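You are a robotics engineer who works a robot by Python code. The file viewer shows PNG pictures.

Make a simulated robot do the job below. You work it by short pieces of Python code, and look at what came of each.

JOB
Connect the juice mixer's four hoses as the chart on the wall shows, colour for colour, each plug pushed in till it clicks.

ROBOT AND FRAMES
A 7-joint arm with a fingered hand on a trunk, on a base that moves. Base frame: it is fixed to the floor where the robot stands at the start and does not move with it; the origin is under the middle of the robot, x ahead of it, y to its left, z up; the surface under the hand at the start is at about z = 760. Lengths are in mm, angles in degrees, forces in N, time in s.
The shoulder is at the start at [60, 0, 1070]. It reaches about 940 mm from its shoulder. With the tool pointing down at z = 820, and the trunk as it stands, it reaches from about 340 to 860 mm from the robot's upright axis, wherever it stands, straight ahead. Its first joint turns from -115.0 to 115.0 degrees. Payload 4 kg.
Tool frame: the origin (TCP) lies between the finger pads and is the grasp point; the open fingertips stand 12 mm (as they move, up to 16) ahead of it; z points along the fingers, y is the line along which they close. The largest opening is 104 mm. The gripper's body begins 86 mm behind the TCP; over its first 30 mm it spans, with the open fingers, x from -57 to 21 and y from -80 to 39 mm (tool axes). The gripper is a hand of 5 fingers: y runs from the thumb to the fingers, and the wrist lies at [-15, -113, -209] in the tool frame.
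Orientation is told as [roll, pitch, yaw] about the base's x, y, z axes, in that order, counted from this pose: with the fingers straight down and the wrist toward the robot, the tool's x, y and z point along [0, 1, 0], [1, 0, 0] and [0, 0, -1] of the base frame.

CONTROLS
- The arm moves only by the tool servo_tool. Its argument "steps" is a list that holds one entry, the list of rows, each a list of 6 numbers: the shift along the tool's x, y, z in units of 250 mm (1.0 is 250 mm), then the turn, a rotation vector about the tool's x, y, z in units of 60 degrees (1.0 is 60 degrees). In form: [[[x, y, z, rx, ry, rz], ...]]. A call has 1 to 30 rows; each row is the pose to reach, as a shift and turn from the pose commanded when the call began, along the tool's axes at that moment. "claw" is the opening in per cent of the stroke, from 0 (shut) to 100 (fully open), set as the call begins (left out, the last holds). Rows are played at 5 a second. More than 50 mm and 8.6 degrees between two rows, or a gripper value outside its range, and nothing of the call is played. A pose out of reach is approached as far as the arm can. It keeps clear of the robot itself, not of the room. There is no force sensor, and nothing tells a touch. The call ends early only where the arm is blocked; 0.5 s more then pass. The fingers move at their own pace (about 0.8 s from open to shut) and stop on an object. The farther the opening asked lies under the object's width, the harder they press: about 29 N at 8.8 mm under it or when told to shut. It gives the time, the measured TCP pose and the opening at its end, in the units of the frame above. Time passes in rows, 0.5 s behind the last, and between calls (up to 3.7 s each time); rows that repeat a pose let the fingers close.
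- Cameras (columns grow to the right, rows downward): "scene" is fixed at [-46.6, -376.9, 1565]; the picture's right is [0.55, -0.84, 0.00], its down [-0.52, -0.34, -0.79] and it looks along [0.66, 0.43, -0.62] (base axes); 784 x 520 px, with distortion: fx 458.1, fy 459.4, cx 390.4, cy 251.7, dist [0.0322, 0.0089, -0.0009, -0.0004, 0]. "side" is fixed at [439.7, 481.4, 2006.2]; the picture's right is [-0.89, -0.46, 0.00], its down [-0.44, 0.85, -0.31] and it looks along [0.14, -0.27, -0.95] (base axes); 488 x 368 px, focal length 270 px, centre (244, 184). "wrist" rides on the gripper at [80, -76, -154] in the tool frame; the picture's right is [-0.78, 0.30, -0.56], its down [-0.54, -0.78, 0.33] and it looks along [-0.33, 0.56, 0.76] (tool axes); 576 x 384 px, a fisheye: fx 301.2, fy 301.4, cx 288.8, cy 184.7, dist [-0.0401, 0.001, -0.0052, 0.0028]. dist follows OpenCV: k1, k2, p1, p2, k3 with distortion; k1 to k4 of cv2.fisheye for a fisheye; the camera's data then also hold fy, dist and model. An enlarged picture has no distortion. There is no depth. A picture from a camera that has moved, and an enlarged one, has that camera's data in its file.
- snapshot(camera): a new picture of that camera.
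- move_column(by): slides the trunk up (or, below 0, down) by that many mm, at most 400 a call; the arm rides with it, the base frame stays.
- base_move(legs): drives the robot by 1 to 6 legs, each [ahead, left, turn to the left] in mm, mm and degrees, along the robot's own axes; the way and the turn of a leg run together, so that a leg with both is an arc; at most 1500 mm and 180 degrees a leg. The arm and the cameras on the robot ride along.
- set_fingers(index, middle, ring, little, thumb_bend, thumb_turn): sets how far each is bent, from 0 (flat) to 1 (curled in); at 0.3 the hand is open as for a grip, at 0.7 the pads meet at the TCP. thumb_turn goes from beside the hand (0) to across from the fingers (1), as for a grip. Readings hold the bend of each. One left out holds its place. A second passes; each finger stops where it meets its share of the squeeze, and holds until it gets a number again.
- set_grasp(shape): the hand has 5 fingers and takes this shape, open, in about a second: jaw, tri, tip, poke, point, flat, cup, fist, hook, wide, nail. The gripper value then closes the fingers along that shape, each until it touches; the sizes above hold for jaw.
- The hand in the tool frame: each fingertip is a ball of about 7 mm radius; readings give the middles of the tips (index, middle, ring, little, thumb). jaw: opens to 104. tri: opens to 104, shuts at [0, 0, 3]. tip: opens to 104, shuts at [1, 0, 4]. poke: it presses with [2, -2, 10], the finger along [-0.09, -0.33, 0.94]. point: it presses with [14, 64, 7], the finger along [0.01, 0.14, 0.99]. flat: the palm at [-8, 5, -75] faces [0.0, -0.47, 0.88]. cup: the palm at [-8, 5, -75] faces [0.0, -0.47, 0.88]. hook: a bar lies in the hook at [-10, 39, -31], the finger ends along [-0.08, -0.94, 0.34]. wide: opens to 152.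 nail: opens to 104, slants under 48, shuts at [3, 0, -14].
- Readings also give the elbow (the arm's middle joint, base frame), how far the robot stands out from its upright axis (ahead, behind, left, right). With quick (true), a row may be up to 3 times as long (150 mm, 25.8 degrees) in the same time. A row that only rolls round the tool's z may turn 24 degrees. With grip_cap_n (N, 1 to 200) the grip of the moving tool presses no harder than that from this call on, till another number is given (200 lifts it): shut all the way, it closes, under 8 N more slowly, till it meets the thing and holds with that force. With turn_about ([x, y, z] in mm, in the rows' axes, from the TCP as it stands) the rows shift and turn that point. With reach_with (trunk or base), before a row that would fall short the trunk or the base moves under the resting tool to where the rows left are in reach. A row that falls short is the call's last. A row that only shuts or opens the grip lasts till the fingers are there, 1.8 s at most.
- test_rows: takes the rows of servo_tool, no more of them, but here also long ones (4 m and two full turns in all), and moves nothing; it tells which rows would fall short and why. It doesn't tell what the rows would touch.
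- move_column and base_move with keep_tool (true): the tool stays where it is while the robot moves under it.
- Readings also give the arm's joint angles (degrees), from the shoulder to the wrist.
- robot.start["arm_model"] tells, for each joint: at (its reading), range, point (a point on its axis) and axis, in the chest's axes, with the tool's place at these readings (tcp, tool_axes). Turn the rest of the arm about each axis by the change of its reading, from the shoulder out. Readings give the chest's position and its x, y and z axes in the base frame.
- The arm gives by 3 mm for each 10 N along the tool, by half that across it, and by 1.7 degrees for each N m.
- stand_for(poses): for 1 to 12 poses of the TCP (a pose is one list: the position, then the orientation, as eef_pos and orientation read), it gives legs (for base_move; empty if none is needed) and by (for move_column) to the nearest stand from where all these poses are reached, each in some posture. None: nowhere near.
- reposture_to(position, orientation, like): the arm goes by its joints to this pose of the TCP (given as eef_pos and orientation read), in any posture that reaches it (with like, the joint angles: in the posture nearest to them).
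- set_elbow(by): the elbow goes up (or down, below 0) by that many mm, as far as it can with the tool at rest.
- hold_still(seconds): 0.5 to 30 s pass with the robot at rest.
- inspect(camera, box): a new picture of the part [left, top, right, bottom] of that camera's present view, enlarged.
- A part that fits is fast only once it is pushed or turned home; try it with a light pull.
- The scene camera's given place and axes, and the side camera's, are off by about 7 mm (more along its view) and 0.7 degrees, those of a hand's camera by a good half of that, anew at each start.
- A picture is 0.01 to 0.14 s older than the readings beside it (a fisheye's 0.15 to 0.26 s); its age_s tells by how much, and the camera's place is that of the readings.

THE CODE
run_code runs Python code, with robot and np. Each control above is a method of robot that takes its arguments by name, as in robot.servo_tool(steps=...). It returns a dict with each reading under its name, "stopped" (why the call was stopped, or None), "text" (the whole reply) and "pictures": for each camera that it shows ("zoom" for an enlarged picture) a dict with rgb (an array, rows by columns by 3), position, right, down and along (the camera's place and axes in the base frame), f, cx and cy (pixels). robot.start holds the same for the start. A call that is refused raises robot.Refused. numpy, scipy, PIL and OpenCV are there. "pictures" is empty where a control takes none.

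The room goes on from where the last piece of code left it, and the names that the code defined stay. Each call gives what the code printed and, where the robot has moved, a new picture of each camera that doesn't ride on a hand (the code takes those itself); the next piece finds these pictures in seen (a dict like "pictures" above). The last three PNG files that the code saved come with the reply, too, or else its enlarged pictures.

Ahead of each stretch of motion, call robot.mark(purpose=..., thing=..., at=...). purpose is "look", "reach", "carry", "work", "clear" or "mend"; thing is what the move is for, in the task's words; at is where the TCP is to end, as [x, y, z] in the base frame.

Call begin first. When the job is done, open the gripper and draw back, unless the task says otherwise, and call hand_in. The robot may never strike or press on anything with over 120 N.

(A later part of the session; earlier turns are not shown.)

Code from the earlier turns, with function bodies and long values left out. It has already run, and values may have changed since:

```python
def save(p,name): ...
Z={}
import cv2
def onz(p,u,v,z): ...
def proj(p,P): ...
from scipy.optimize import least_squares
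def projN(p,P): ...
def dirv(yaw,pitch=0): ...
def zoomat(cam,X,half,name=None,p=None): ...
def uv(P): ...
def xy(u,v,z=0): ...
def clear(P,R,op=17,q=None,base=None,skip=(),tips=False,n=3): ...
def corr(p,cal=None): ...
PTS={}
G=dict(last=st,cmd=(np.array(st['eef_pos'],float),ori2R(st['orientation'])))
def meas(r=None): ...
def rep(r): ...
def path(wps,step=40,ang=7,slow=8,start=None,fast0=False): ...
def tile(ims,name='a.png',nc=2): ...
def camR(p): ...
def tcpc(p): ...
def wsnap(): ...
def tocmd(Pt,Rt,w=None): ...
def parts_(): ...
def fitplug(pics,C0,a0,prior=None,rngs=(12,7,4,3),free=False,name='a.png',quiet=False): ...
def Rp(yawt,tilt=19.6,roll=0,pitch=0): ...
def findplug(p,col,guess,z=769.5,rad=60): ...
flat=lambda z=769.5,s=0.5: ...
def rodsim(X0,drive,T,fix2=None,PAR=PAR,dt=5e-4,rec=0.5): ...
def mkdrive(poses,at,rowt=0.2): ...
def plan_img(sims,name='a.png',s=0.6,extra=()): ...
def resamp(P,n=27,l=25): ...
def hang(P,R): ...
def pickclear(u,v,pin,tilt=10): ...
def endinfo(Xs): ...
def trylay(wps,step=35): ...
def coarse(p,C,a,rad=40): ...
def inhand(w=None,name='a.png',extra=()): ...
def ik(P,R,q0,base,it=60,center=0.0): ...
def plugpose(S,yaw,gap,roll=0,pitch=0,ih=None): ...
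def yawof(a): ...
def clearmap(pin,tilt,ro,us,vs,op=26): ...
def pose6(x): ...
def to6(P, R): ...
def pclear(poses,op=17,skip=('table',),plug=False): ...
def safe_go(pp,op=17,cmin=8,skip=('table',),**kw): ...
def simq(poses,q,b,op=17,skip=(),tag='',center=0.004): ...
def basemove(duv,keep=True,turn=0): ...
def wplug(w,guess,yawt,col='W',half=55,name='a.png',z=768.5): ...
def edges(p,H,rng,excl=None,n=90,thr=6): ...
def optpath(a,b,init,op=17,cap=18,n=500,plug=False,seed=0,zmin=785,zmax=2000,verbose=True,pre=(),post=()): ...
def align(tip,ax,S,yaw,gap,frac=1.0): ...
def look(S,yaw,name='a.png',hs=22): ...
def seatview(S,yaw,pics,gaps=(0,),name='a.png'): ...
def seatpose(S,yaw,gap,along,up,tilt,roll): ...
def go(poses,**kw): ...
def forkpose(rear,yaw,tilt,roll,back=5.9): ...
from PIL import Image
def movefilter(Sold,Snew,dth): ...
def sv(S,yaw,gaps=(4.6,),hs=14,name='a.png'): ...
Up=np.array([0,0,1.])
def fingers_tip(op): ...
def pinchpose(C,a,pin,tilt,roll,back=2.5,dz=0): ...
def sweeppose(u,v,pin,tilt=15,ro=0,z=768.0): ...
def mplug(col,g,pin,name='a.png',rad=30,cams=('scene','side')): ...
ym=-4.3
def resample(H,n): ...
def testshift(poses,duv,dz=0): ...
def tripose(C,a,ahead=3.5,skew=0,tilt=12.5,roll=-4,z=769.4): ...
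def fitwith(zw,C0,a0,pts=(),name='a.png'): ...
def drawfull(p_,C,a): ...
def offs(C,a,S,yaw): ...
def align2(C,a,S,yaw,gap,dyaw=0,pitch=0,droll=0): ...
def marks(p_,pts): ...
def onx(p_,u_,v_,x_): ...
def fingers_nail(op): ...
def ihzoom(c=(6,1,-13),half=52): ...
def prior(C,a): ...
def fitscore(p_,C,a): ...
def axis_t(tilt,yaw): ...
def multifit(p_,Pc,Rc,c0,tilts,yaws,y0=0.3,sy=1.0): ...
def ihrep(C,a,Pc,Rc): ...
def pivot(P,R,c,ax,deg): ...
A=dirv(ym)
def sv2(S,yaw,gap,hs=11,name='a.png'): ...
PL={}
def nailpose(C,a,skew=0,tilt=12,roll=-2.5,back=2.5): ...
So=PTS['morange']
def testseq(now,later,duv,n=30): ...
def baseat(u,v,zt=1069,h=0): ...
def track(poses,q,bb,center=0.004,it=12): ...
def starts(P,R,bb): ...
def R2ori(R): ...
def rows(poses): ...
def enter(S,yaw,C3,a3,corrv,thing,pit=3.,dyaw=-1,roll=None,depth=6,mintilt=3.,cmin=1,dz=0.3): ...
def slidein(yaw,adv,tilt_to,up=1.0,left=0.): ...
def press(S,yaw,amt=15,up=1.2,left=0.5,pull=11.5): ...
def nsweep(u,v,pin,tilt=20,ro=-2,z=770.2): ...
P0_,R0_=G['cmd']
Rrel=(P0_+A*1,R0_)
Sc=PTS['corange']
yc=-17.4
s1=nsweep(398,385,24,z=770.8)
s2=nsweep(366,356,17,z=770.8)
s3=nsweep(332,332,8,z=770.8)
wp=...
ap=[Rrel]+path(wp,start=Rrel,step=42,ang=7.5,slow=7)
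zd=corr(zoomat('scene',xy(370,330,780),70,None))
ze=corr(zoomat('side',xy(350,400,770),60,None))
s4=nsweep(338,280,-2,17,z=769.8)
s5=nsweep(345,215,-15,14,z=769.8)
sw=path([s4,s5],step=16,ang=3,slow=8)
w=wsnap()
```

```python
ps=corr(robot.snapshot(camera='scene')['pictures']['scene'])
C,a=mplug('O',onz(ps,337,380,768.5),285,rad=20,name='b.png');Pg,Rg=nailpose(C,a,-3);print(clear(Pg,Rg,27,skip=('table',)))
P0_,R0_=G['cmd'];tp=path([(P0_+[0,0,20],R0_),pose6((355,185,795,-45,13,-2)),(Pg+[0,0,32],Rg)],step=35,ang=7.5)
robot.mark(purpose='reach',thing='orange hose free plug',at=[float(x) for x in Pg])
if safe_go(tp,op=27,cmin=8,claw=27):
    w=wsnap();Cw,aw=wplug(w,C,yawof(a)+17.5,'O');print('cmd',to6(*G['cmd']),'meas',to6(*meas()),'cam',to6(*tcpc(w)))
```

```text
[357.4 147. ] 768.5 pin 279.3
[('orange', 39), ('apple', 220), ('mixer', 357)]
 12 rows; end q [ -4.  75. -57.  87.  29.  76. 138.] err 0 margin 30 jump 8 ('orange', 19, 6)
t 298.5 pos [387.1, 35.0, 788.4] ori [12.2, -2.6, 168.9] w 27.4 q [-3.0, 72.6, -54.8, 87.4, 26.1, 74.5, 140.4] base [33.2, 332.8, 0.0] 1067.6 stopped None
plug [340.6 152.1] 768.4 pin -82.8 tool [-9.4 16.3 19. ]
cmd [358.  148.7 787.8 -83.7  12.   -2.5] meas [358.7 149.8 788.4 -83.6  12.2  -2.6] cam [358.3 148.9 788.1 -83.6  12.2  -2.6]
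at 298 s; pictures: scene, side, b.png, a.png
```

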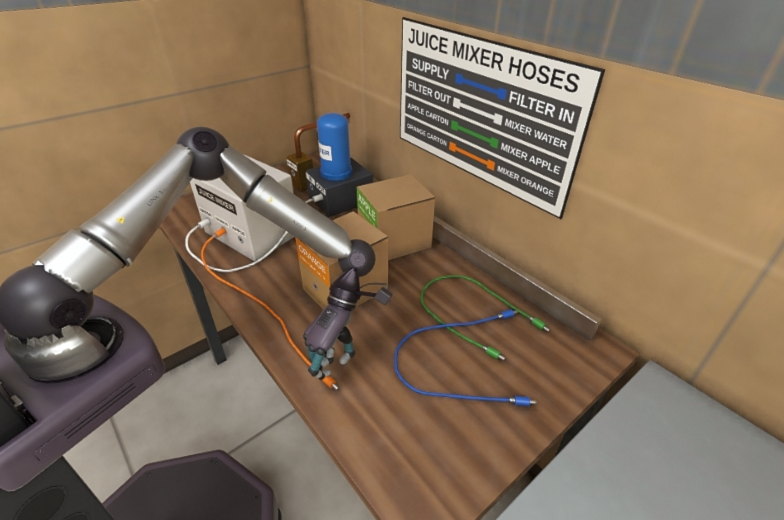

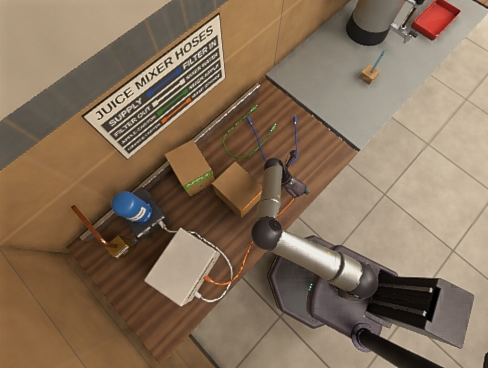

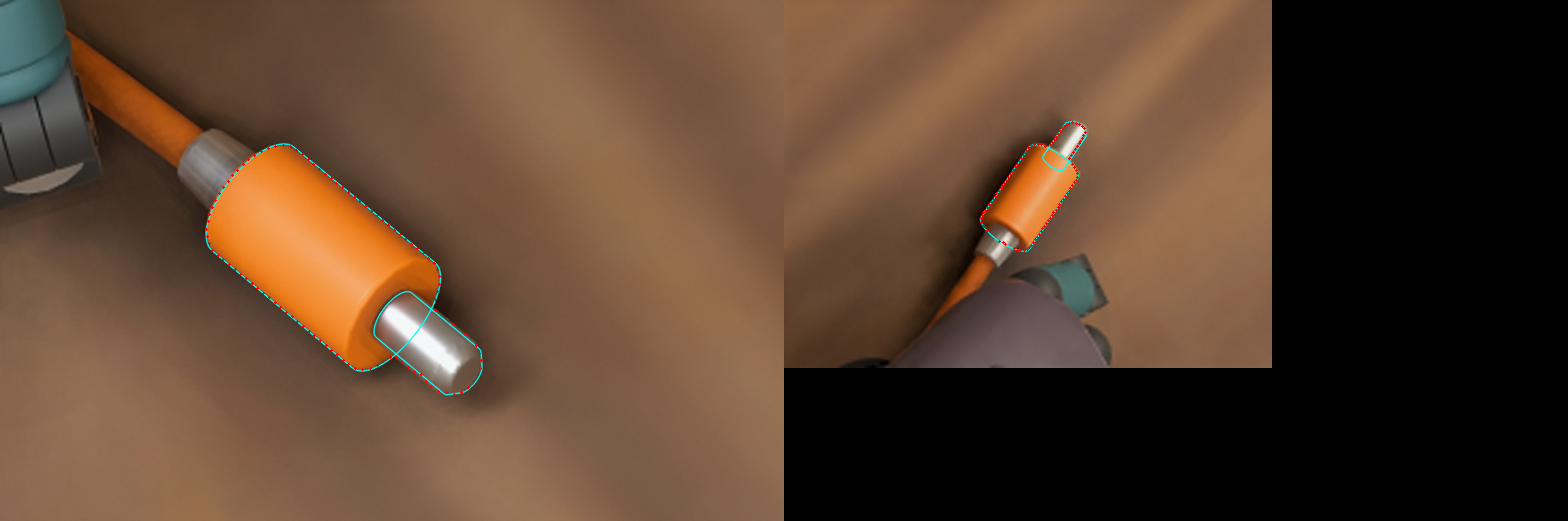

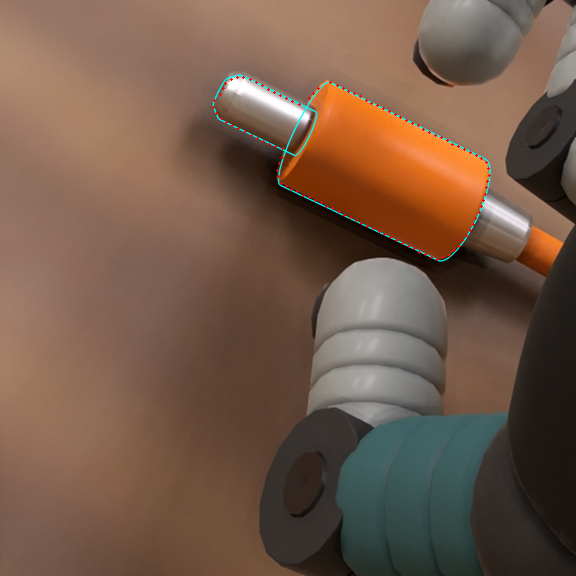

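```python
def pick(w,Cw,aw,zc,skew=-1,tilt=12,roll=-2.5):
    Pc,Rc=tcpc(w);Pt,Rg=nailpose(Cw,aw,skew,tilt,roll);Pg=G['cmd'][0]+(Pt-Pc);Pg[2]=zc;return Pg,Rg
def grab(Pg,Rg):
    go(path([(Pg+[0,0,11],Rg),(Pg,Rg)],step=15,ang=4,slow=4));print('down',to6(*meas()))
    go([(Pg,Rg)]*2,claw=3,grip_cap_n=15);print('shut',to6(*meas()),[G['last']['fingertips'][i] for i in (0,4)]);G['za']=ihzoom()
    return 7<G['last']['gripper_width']<16
def atsocket(S,yaw,tilts=(8,0),gap=34):
    z_b=ihzoom();w=wsnap();Pc,Rc=tcpc(w);A=dirv(yaw);z_e=corr(zoomat('scene',S-A*gap,13,None));z_d=corr(zoomat('side',S-A*gap*0.7,9,None))
    C3,a3=multifit(z_b,Pc,Rc,(5.5,0,-12),tilts,(0,));ihrep(C3,a3,Pc,Rc);offs(C3,a3,S,yaw);print('cam-meas',Pc-meas()[0],'meas-cmd',meas()[0]-G['cmd'][0])
    th=np.linspace(0,2*np.pi,50);ring=lambda r_:S+r_*(np.outer(np.cos(th),dirv(yaw+90))+np.outer(np.sin(th),[0,0,1]))
    z_s=corr(zoomat('wrist',S-A*12,55,None,w));ims=[]
    for p_ in (z_b,z_e,z_s,z_d):
        im=drawfull(p_,C3,a3)
        if p_ is not z_b:
            for r_ in (11.3,4.2):cv2.polylines(im,[(projN(p_,ring(r_))*16).astype(np.int32)],True,(255,0,255),1,cv2.LINE_AA,4)
        ims.append(im)
    ims[3]=cv2.resize(ims[3],None,fx=1.5,fy=1.5);tile(ims,'a.png');G['ps']=(z_b,z_e,z_s,z_d);return C3,a3
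Pg,Rg=pick(w,Cw,aw,755.6)
G['ih']=(np.array([5.5,0,-11.5]),axis_t(7,0));Pe,Re=plugpose(Sc,yc,34,roll=4)
pc=path([(Pg+[0,0,12],Rg),pose6((340,170,795,-72,14,-1)),pose6((355,275,818,-30,11,2)),(Pe,Re)],start=(Pg,Rg),step=35,ang=7.5);print(len(pc),pclear(pc,12).round(),testshift([(Pg,Rg)]+pc,(0,0)))
if grab(Pg,Rg):
    robot.mark(purpose='carry',thing='orange hose free plug',at=[float(x) for x in Pe])
    go(pc);C3,a3=atsocket(Sc,yc)
save(G['za'],'b.png')
```

```text
14 [38. 30. 27. 31. 41. 51. 48. 46. 45. 44. 41. 38. 36. 34.] every row is in reach
t 299.9 pos [373.0, 44.1, 755.8] ori [12.2, -2.6, 168.9] w 27.4 q [-3.3, 75.1, -52.6, 89.8, 28.1, 70.1, 140.8] base [33.2, 332.8, 0.0] 1067.6 stopped None
down [342.5 154.2 755.8 -83.6  12.2  -2.6]
t 301.4 pos [373.1, 44.2, 755.8] ori [12.1, -2.6, 168.9] w 10.0 q [-3.3, 75.1, -52.6, 89.8, 28.1, 70.1, 140.8] base [33.2, 332.8, 0.0] 1067.6 stopped None
shut [342.5 154.3 755.8 -83.6  12.1  -2.6] [[3.1, 10.6, -14.1], [2.1, -13.7, -16.1]]
t 304.8 pos [475.8, 235.0, 809.4] ori [6.7, 4.0, -107.5] w 10.2 q [-40.9, 53.2, -48.7, 114.7, 7.8, 31.9, 107.2] base [33.2, 332.8, 0.0] 1068.9 stopped None
scores [np.int64(63), np.int64(38)]
tool c [  3.7   0.3 -13. ] tilt 6.8 yaw -4.4 tip [31.2 -1.9 -9.7]
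tip off (along,left,up) [-37.1, 4.0, 0.6] yaw err 4.1 pitch 0.2
cam-meas [ 0.2  2.8 -1.6] meas-cmd [-0.6 -0.2  0.8]
at 305 s; pictures: scene, side, a.png, b.png
```

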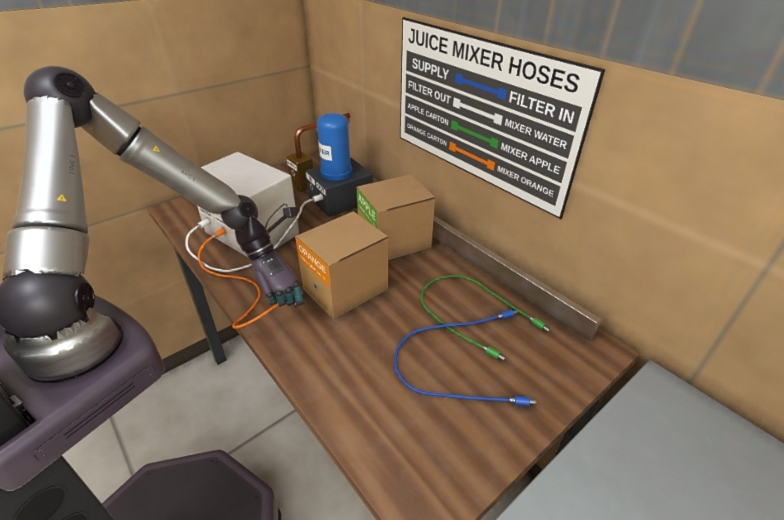

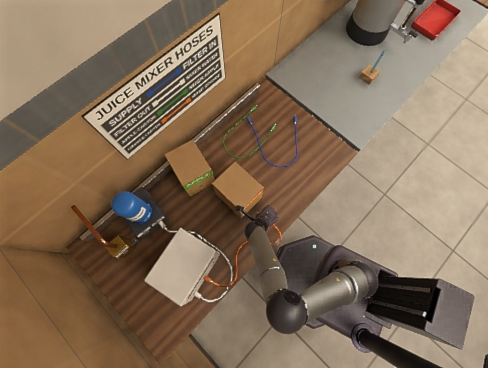

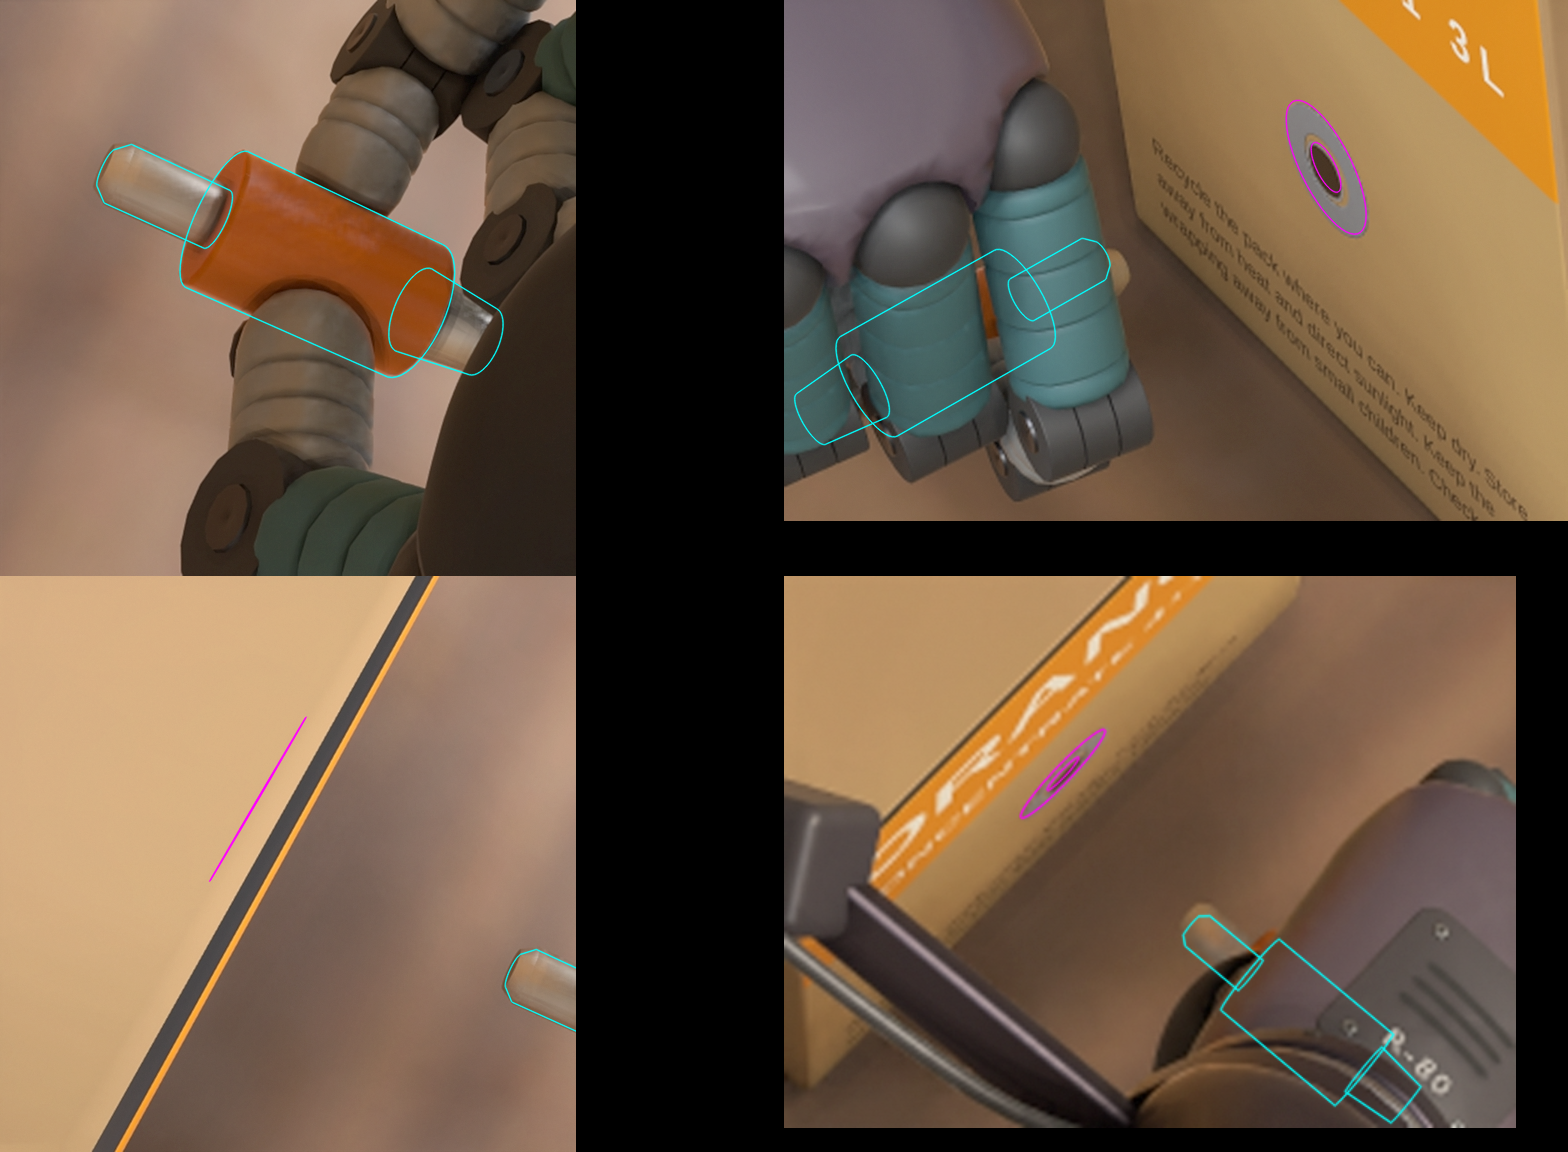

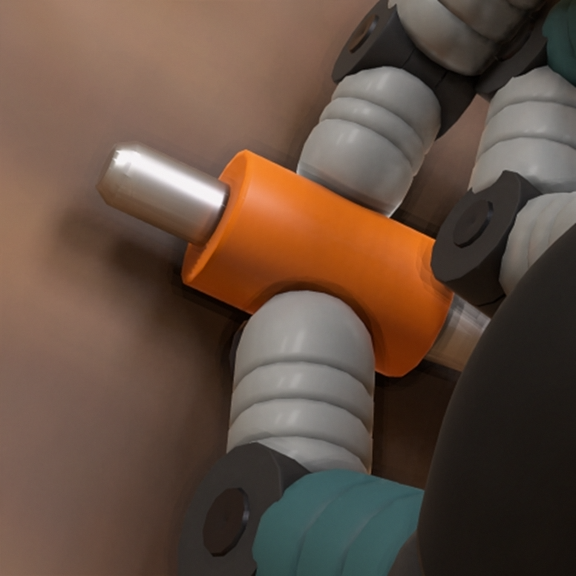

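```python
def shiftfrom(tip,obs,prior=None,sp=2.5):
    f=lambda d:np.r_[np.concatenate([(proj(p_,tip+d)-proj(p_,tip)-np.array(s_))/sg for p_,s_,sg in obs]),(d-(0 if prior is None else prior))/sp]
    d=least_squares(f,np.zeros(3)).x;print('shift',d,f(d).round(1));return d
z_b,z_e,z_s,z_d=G['ps'];d=shiftfrom(C3+a3*27.75,[(z_e,(20,13),2.5),(z_d,(2.7,-8.7),2)],prior=meas()[0]-tcpc(wsnap())[0])
ok=enter(Sc,yc,C3,a3,d,'orange hose plug into ORANGE CARTON',pit=1.5,dyaw=0,mintilt=5,dz=0)
ps_=sv2(Sc,yc,8.2 if ok else 48);save(G['zf'],'b.png')
```

```text
shift [ 0.6 -3.1 -1.5] [-0.3 -0.1  0.  -0.4  0.3 -0.1 -1.2]
tool c [  4.   -0.  -13.4] tilt 7.7 yaw -4.4 tip [31.4 -2.1 -9.7]
tip off (along,left,up) [-35.4, 1.6, -0.9] yaw err 4.3 pitch -0.7
score 74 drift [0.3 0.2 0. ] [419.5 368.3 808.4  -4.    9.2   4.2] pitch 1.5 [('orange', 14)]
t 306.6 pos [515.4, 223.0, 808.7] ori [9.1, 4.2, -111.6] w 10.1 q [-37.3, 56.5, -48.7, 107.0, 9.7, 36.1, 109.1] base [33.1, 332.8, 0.0] 1068.9 stopped None
cmd [425.5 368.3 808.4  -4.    9.2   4.2] meas [424.5 367.7 808.7  -4.1   9.1   4.2] cam [424.8 369.2 807.9  -4.1   9.    4.3]
defl along,left,up [-1.1 -0.6  0.3] [[3.1, 12.5, -13.0], [1.8, -13.9, -14.7]]
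at 307 s; pictures: scene, side, a.png, b.png
```

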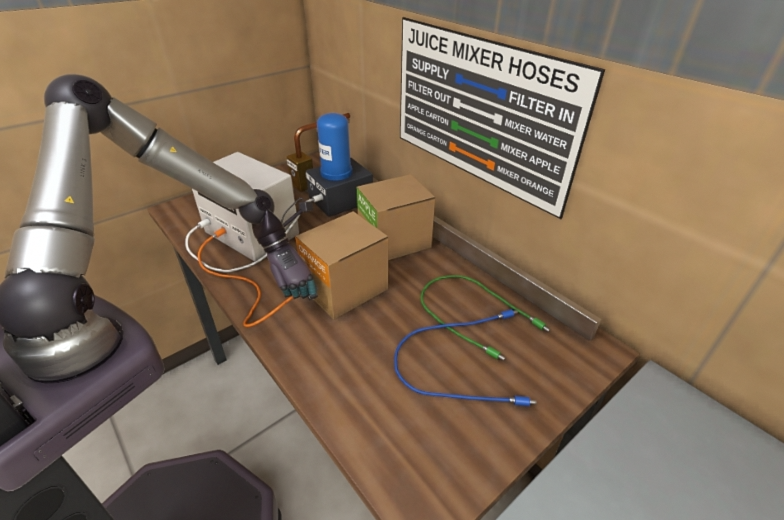

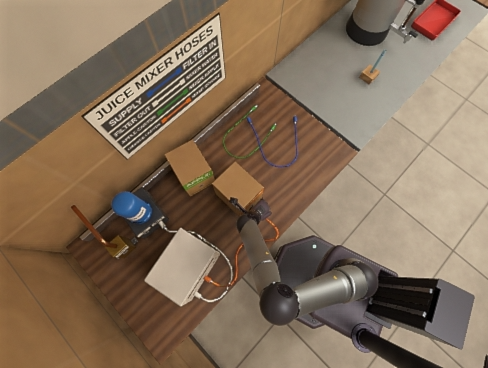

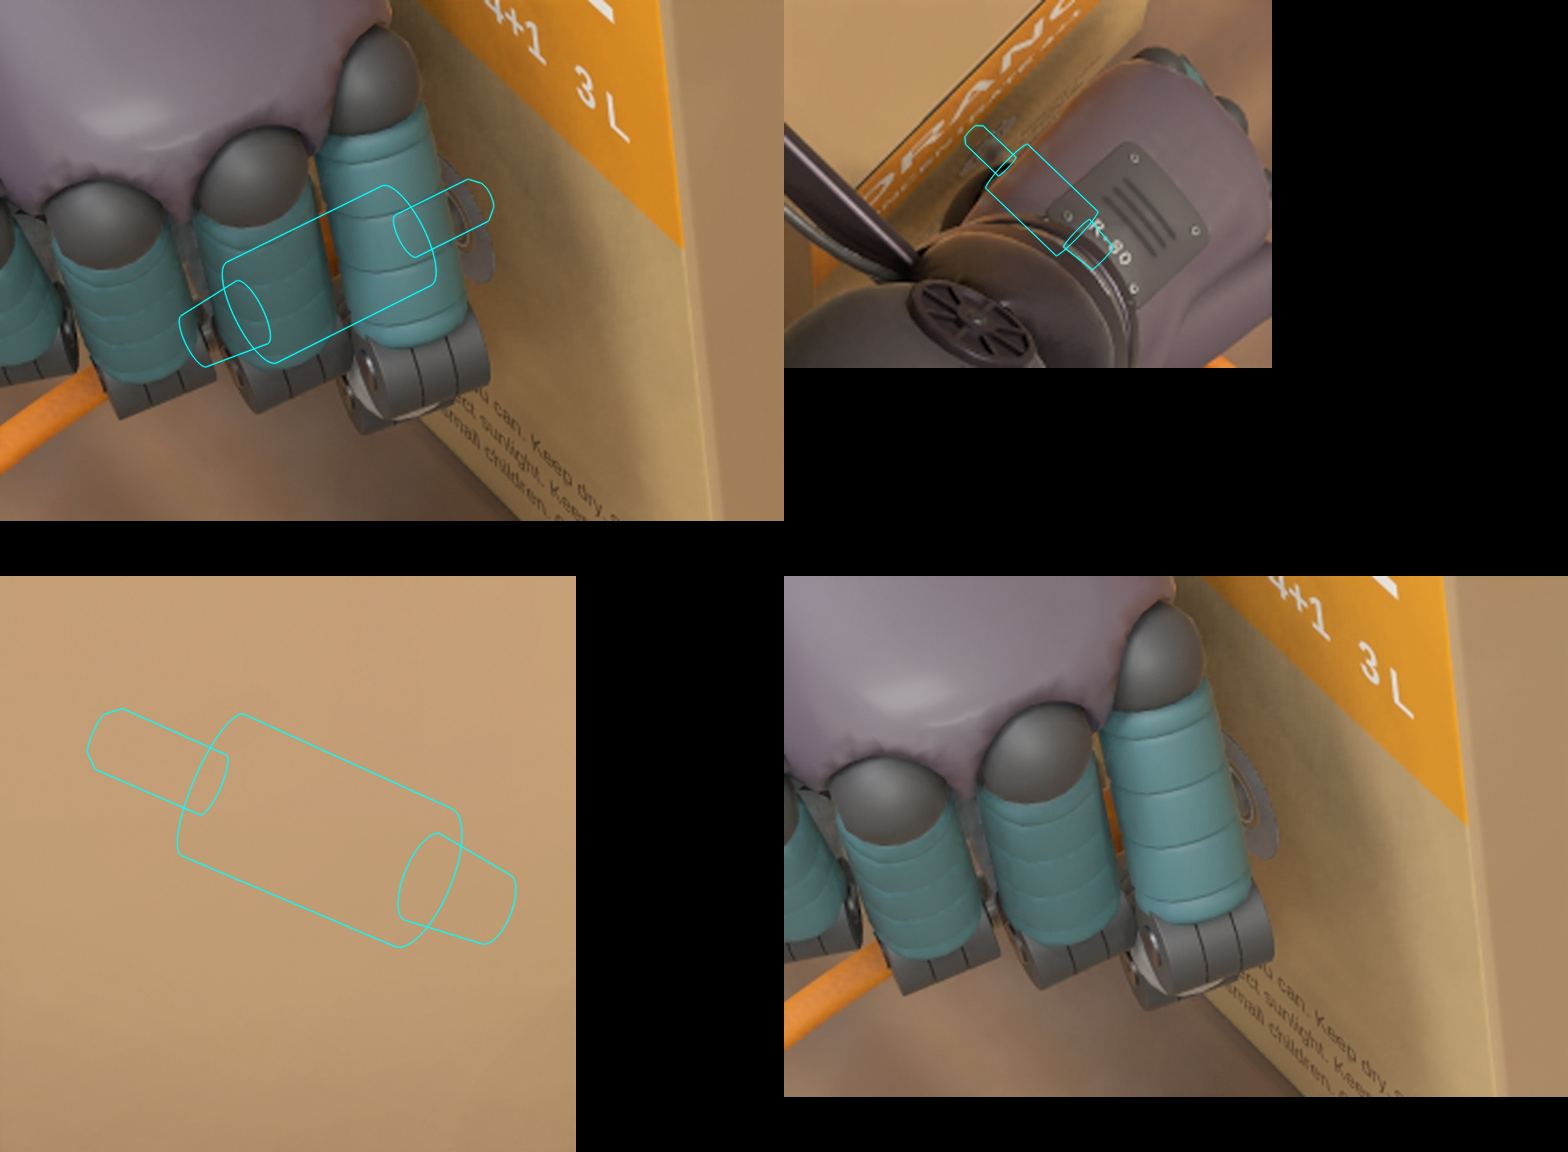

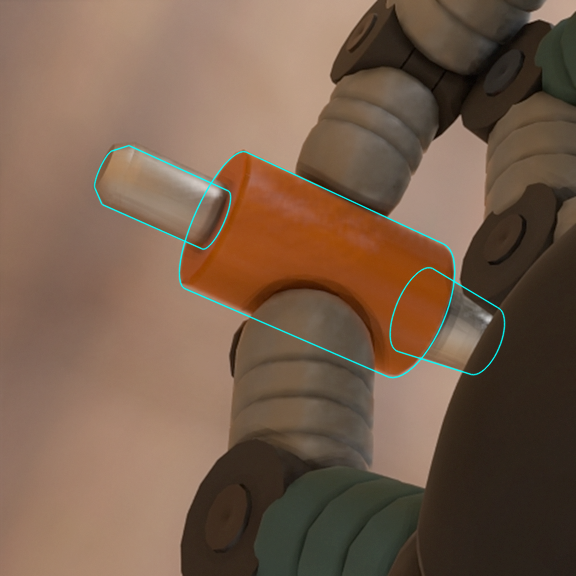

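```python
slidein(yc,5.5,13,up=0.3)
press(Sc,yc,amt=14,up=0.3,left=0.3,pull=12)
ps_=sv2(Sc,yc,0)
```

```text
[432.  368.2 808.5  -4.   13.    4.2] [('orange', 9)]
t 307.9 pos [520.1, 221.8, 806.9] ori [12.9, 4.1, -111.7] w 10.2 q [-39.0, 57.4, -49.9, 108.3, 10.5, 32.7, 111.6] base [33.1, 332.8, 0.0] 1067.4 stopped None
t 310.0 pos [527.9, 217.9, 808.7] ori [12.9, 4.0, -111.8] w 8.6 q [-37.8, 58.2, -49.7, 106.4, 10.6, 33.5, 111.3] base [33.0, 332.9, 0.0] 1067.3 stopped None
!! off by 8.284008506928716
pressed: advance 8.6 defl [-8.  -2.  -0.1] [[3.1, 12.5, -13.0], [-0.1, -13.2, -15.8]]
t 311.1 pos [526.8, 219.1, 808.4] ori [13.0, 4.2, -111.6] w 8.3 q [-38.5, 57.7, -49.9, 107.5, 10.6, 32.8, 111.3] base [33.5, 332.7, 0.0] 1068.0 stopped None
cmd [434.  368.4 808.8  -4.   13.    4.2] meas [436.5 367.4 808.4  -4.1  13.    4.2] cam [436.8 366.2 808.5  -4.1  12.9   4.2]
defl along,left,up [ 2.6 -1.  -0.4] [[3.1, 12.5, -13.0], [1.0, -13.8, -15.3]]
at 311 s; pictures: scene, side, a.png
```

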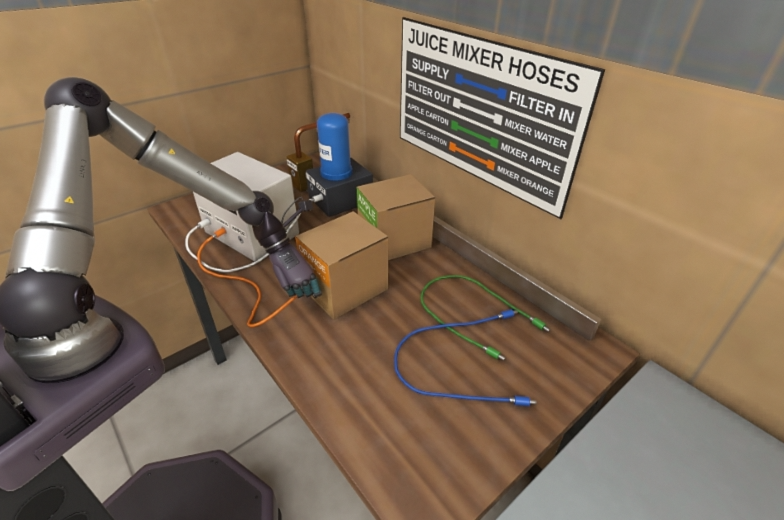

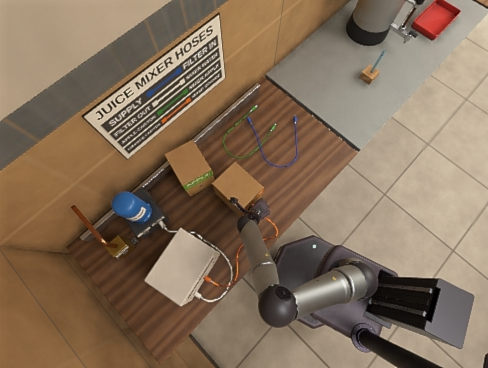

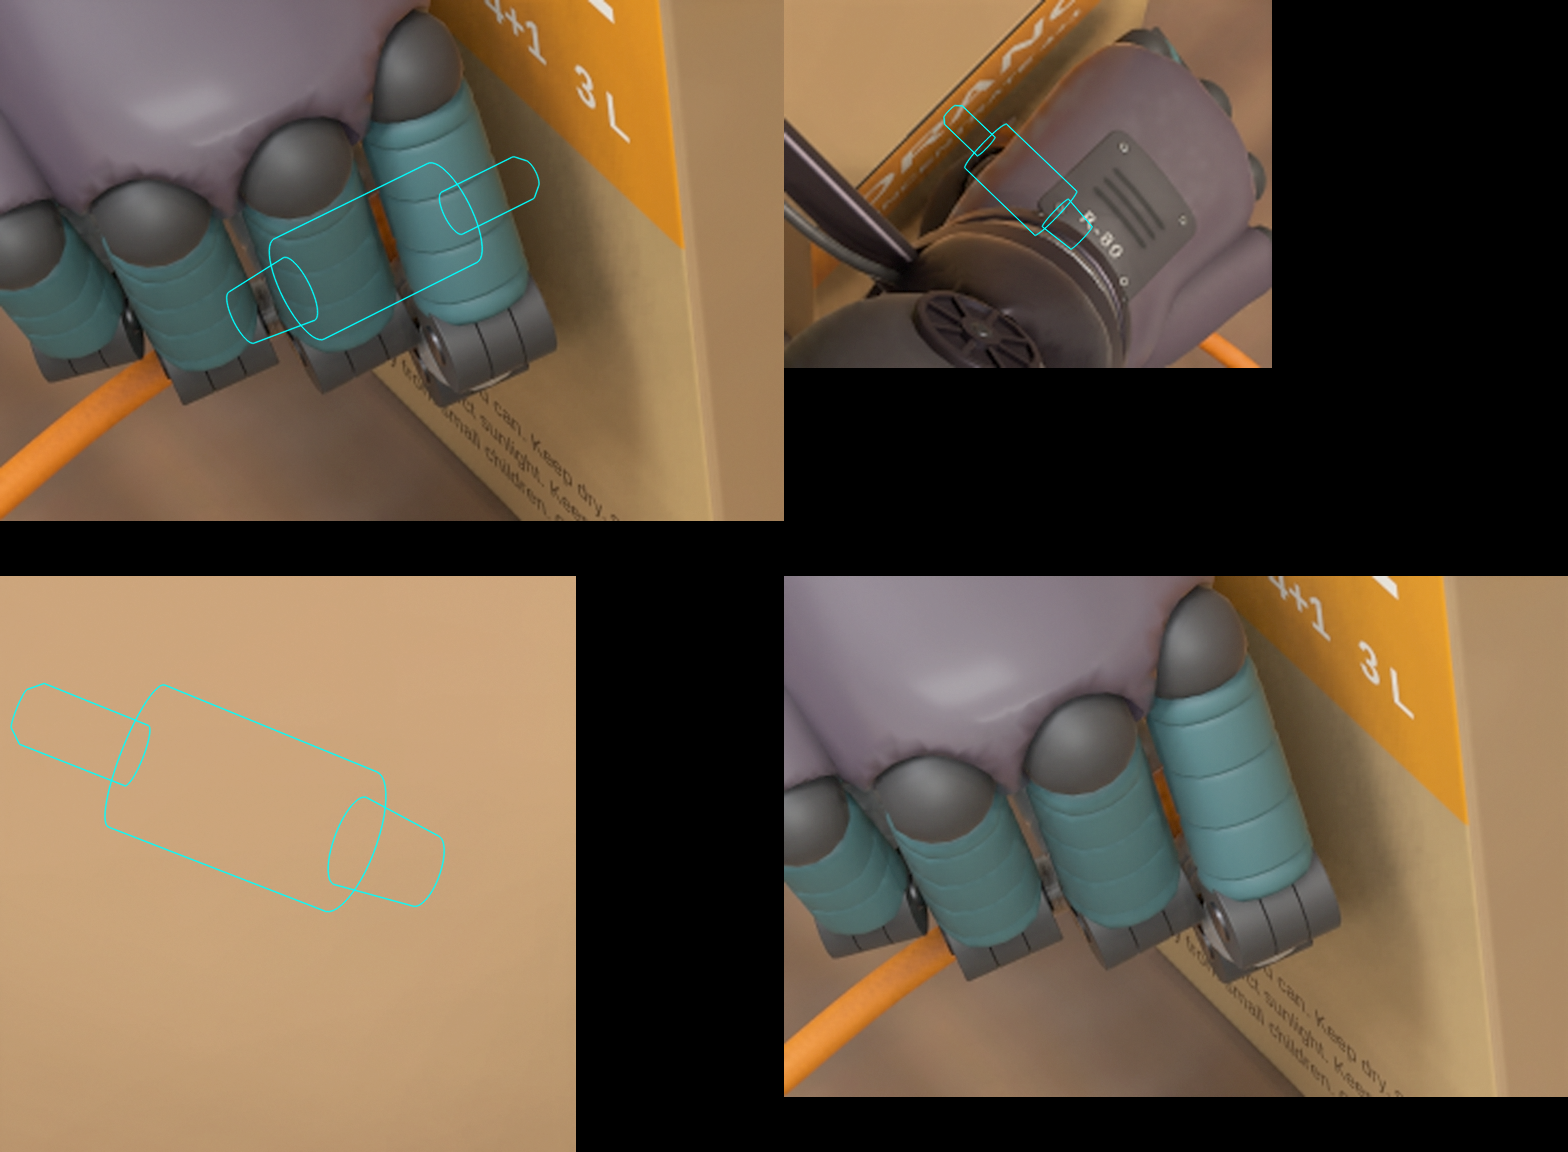

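```python
ps=corr(robot.snapshot(camera='scene')['pictures']['scene']);ims=[]
for n_,col,px_,pin in [('B1','B',(507,314),-22),('B2','B',(522,402),-55),('G1','G',(493,353),-85),('G2','G',(539,324),-89)]:
    PL[n_]=mplug(col,onz(ps,*px_,768.5),pin,name='t.png',rad=20);ims.append(cv2.resize(np.array(Image.open('t.png')),None,fx=0.5,fy=0.5))
tile(ims,'a.png')
Sa=(PTS['apFL']+PTS['apFR'])/2;Sa[2]=820.6;ya=yawof(PTS['apFL']-PTS['apFR'])-90;print(Sa,uv(Sa),ya,yawof(PTS['apBL']-PTS['apFL']),yawof(PTS['apBR']-PTS['apFR']))
def ringdraw(p_,S,yaw,im=None):
    im=p_['rgb'].copy() if im is None else im;th=np.linspace(0,2*np.pi,50)
    for r_ in (11.3,4.2):cv2.polylines(im,[(projN(p_,S+r_*(np.outer(np.cos(th),dirv(yaw+90))+np.outer(np.sin(th),[0,0,1])))*16).astype(np.int32)],True,(255,0,255),1,cv2.LINE_AA,4)
    return im
Z['sd_ap']=zoomat('side',Sa,9,None);save(cv2.resize(ringdraw(corr(Z['sd_ap']),Sa,ya),None,fx=2,fy=2),'b.png')
C,a=PL['G1'];Pg,Rg=nailpose(C,a,0)
for bu in [(100,200),(130,200),(150,150),(130,100)]:
    print(bu,[q.round().tolist() for q in starts(Pg,Rg,baseat(*bu))])
```

```text
[780.9  44.5] 769.1 pin 339.8
[ 616.5 -128.2] 768.0 pin 306.5
[665.3 -11.4] 768.6 pin 281.0
[814.9 -21.6] 768.6 pin 269.7
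[786.9 238.3 820.6] [678.8 463.9] -31.179342709337995 -31.548741142420173 -31.74629750880857
(100, 200) [[26.0, 78.0, -12.0, 45.0, -13.0, 89.0, 162.0], [12.0, 88.0, -56.0, 45.0, -151.0, -92.0, -35.0], [34.0, 78.0, 9.0, 45.0, 147.0, -93.0, -10.0], [13.0, 86.0, -51.0, 45.0, 24.0, 91.0, 147.0]]
(130, 200) [[25.0, 74.0, -14.0, 56.0, -12.0, 83.0, 163.0], [8.0, 85.0, -56.0, 56.0, -152.0, -86.0, -37.0], [36.0, 73.0, 9.0, 56.0, 147.0, -87.0, -8.0], [9.0, 84.0, -52.0, 56.0, 25.0, 85.0, 144.0]]
(150, 150) [[17.0, 70.0, -19.0, 66.0, -6.0, 79.0, 164.0], [1.0, 82.0, -54.0, 66.0, -152.0, -83.0, -35.0], [33.0, 69.0, 10.0, 66.0, 149.0, -84.0, -1.0], [1.0, 81.0, -52.0, 66.0, 27.0, 83.0, 146.0]]
(130, 100) [[10.0, 73.0, -23.0, 61.0, 1.0, 83.0, 165.0], [-2.0, 82.0, -52.0, 61.0, -152.0, -87.0, -30.0], [29.0, 71.0, 13.0, 61.0, 150.0, -88.0, 2.0], [-2.0, 82.0, -51.0, 61.0, 28.0, 87.0, 151.0]]
at 311 s; pictures: t.png, a.png, b.png
```

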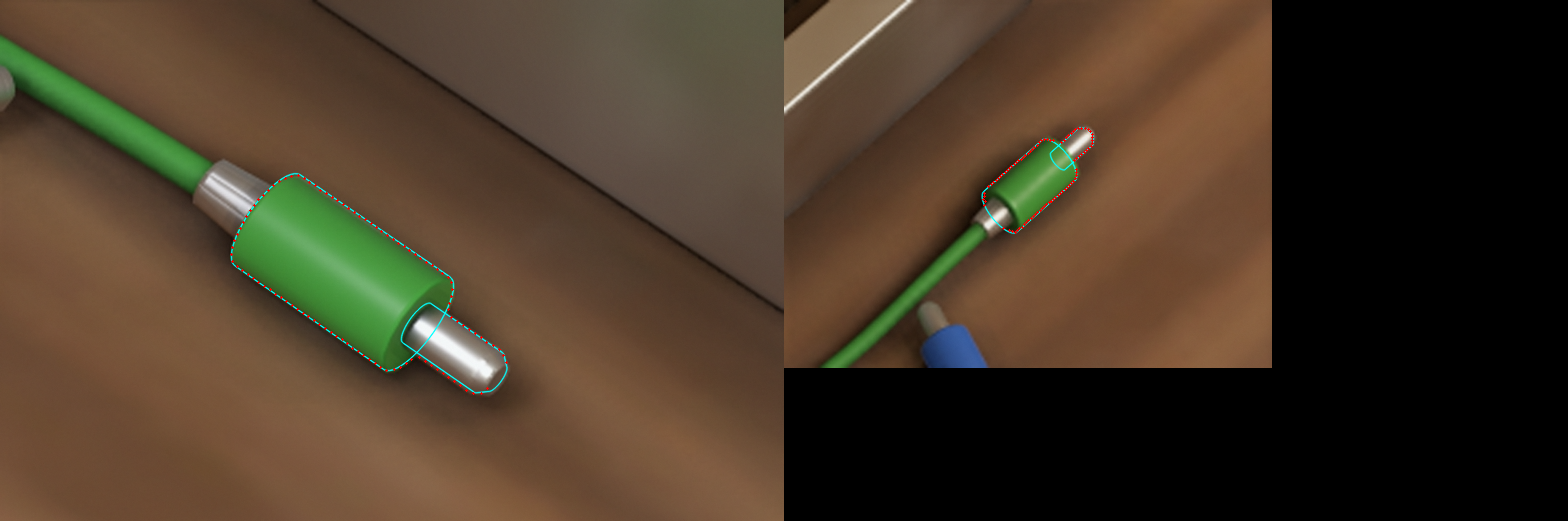

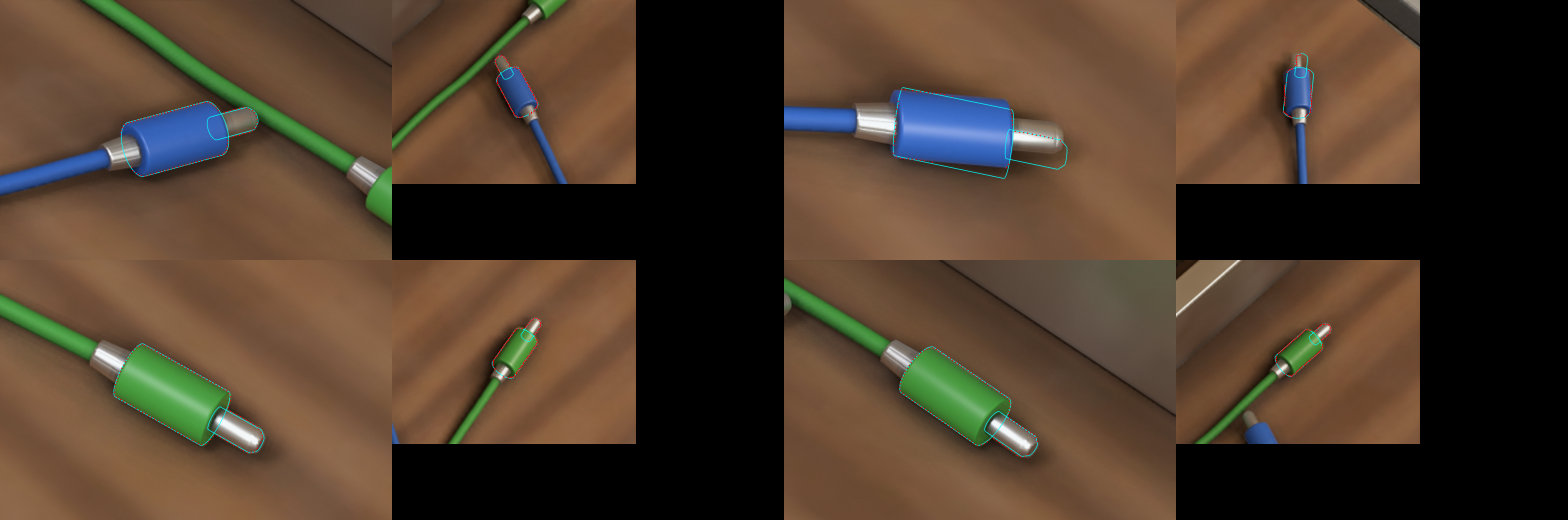

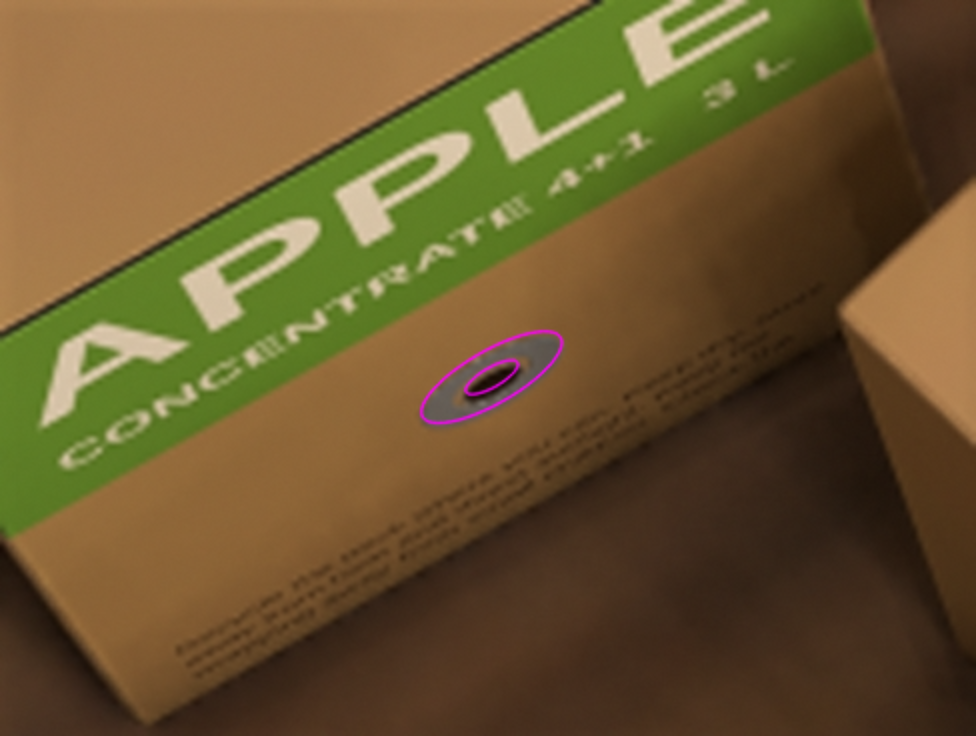

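```python
Sa=onz(corr(Z['sd_ap']),244.5,191.5,820.6);ya=-31.5;PTS['capple']=Sa;print(Sa,uv(Sa))
Sm=PTS['mapple'];G['ih']=(np.array([5.5,0,-11]),axis_t(4,0));AT=axis_t(6,0);Pe,Re=plugpose(Sm,ym,36,roll=12)
b1=baseat(130,200);b2=baseat(-60,310);D=xy(-190,110,0)
up_w=[(Pg+[0,0,12],Rg),pose6((660,-15,830,-74,16,-2)),pose6((650,-30,960,-58,26,0)),pose6((640,-70,1110,-44,38,0)),pose6((625,-140,1270,-34,48,0)),pose6((610,-215,1415,-30,55,0))]
top2=(up_w[-1][0]+D,up_w[-1][1])
dn_w=[pose6((420,-90,1365,-30,55,0)),pose6((415,40,1270,-30,52,0)),pose6((410,220,1130,-28,47,0)),pose6((395,400,1000,-20,38,3)),pose6((368,545,895,-3,24,7)),pose6((338,620,835,10,11,11)),(Pe,Re)]
pu=path(up_w,start=(Pg,Rg),step=42,ang=7.5,slow=12);pd=path(dn_w,start=top2,step=40,ang=7.5);print(len(pu),len(pd),pclear(pd,12).round())
q=starts(Pg,Rg,b1)[3];Q,em,mm,jump,dmin=track(pu,q,b1);print(Q[::4].round(),em,mm,jump,dmin)
Q,em,mm,jump,dmin=track(pd,Q[-1],b2);print(Q[::4].round(),em,mm,jump,dmin)
o=trylay([top2]+dn_w+[plugpose(Sm,ym,-14,roll=12)],step=40)
plan_img([list(o[1:,3][::2]),list(o[-1])],'a.png')
```

```text
[786.6 239.3 820.6] [678.3 464.8]
19 28 [491. 491. 491. 480. 450. 416. 381. 347. 312. 278. 245. 215. 188. 166.
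 145. 125. 106.  89.  80.  75.  66.  46.  40.  42.  48.  33.  19.  10.]
[[  8.  82. -53.  58.  24.  85. 143.]
 [ -8.  64. -65.  81.  13.  70. 130.]
 [-19.  49. -80.  92.   2.  54. 119.]
 [-19.  34. -89.  87.  -3.  47. 106.]
 [ -1.  24. -80.  67.  -0.  50.  93.]] 1.3690896586433138e-05 28.917633593858255 6.334487239505378 486.6166155716677
[[   5.   23.  -77.   64.    2.   49.   90.]
 [ -34.   26. -101.   91.   -9.   41.  105.]
 [ -55.   40. -109.  107.   -5.   42.  114.]
 [ -67.   52. -102.  115.    2.   47.  124.]
 [ -76.   58.  -90.  114.   11.   54.  131.]
 [ -80.   59.  -75.  109.   19.   54.  130.]
 [ -75.   59.  -58.  101.   24.   53.  118.]] 1.8639438492568023e-05 32.24462924655214 11.345236576781241 372.4266684131647
hang [373.8 -78.3] [772.2 772.9 771.3 769.5 771.6] T 5.800000000000001
   end [336.  91.] z 768 pin 287 clear (112, 8)
   end [342.  84.] z 768 pin 285 clear (118, 8)
   end [366.  88.] z 768 pin 287 clear (108, 8)
   end [352.  75.] z 768 pin 284 clear (124, 8)
   end [332.  91.] z 768 pin 288 clear (113, 8)
at 311 s; pictures: a.png
```

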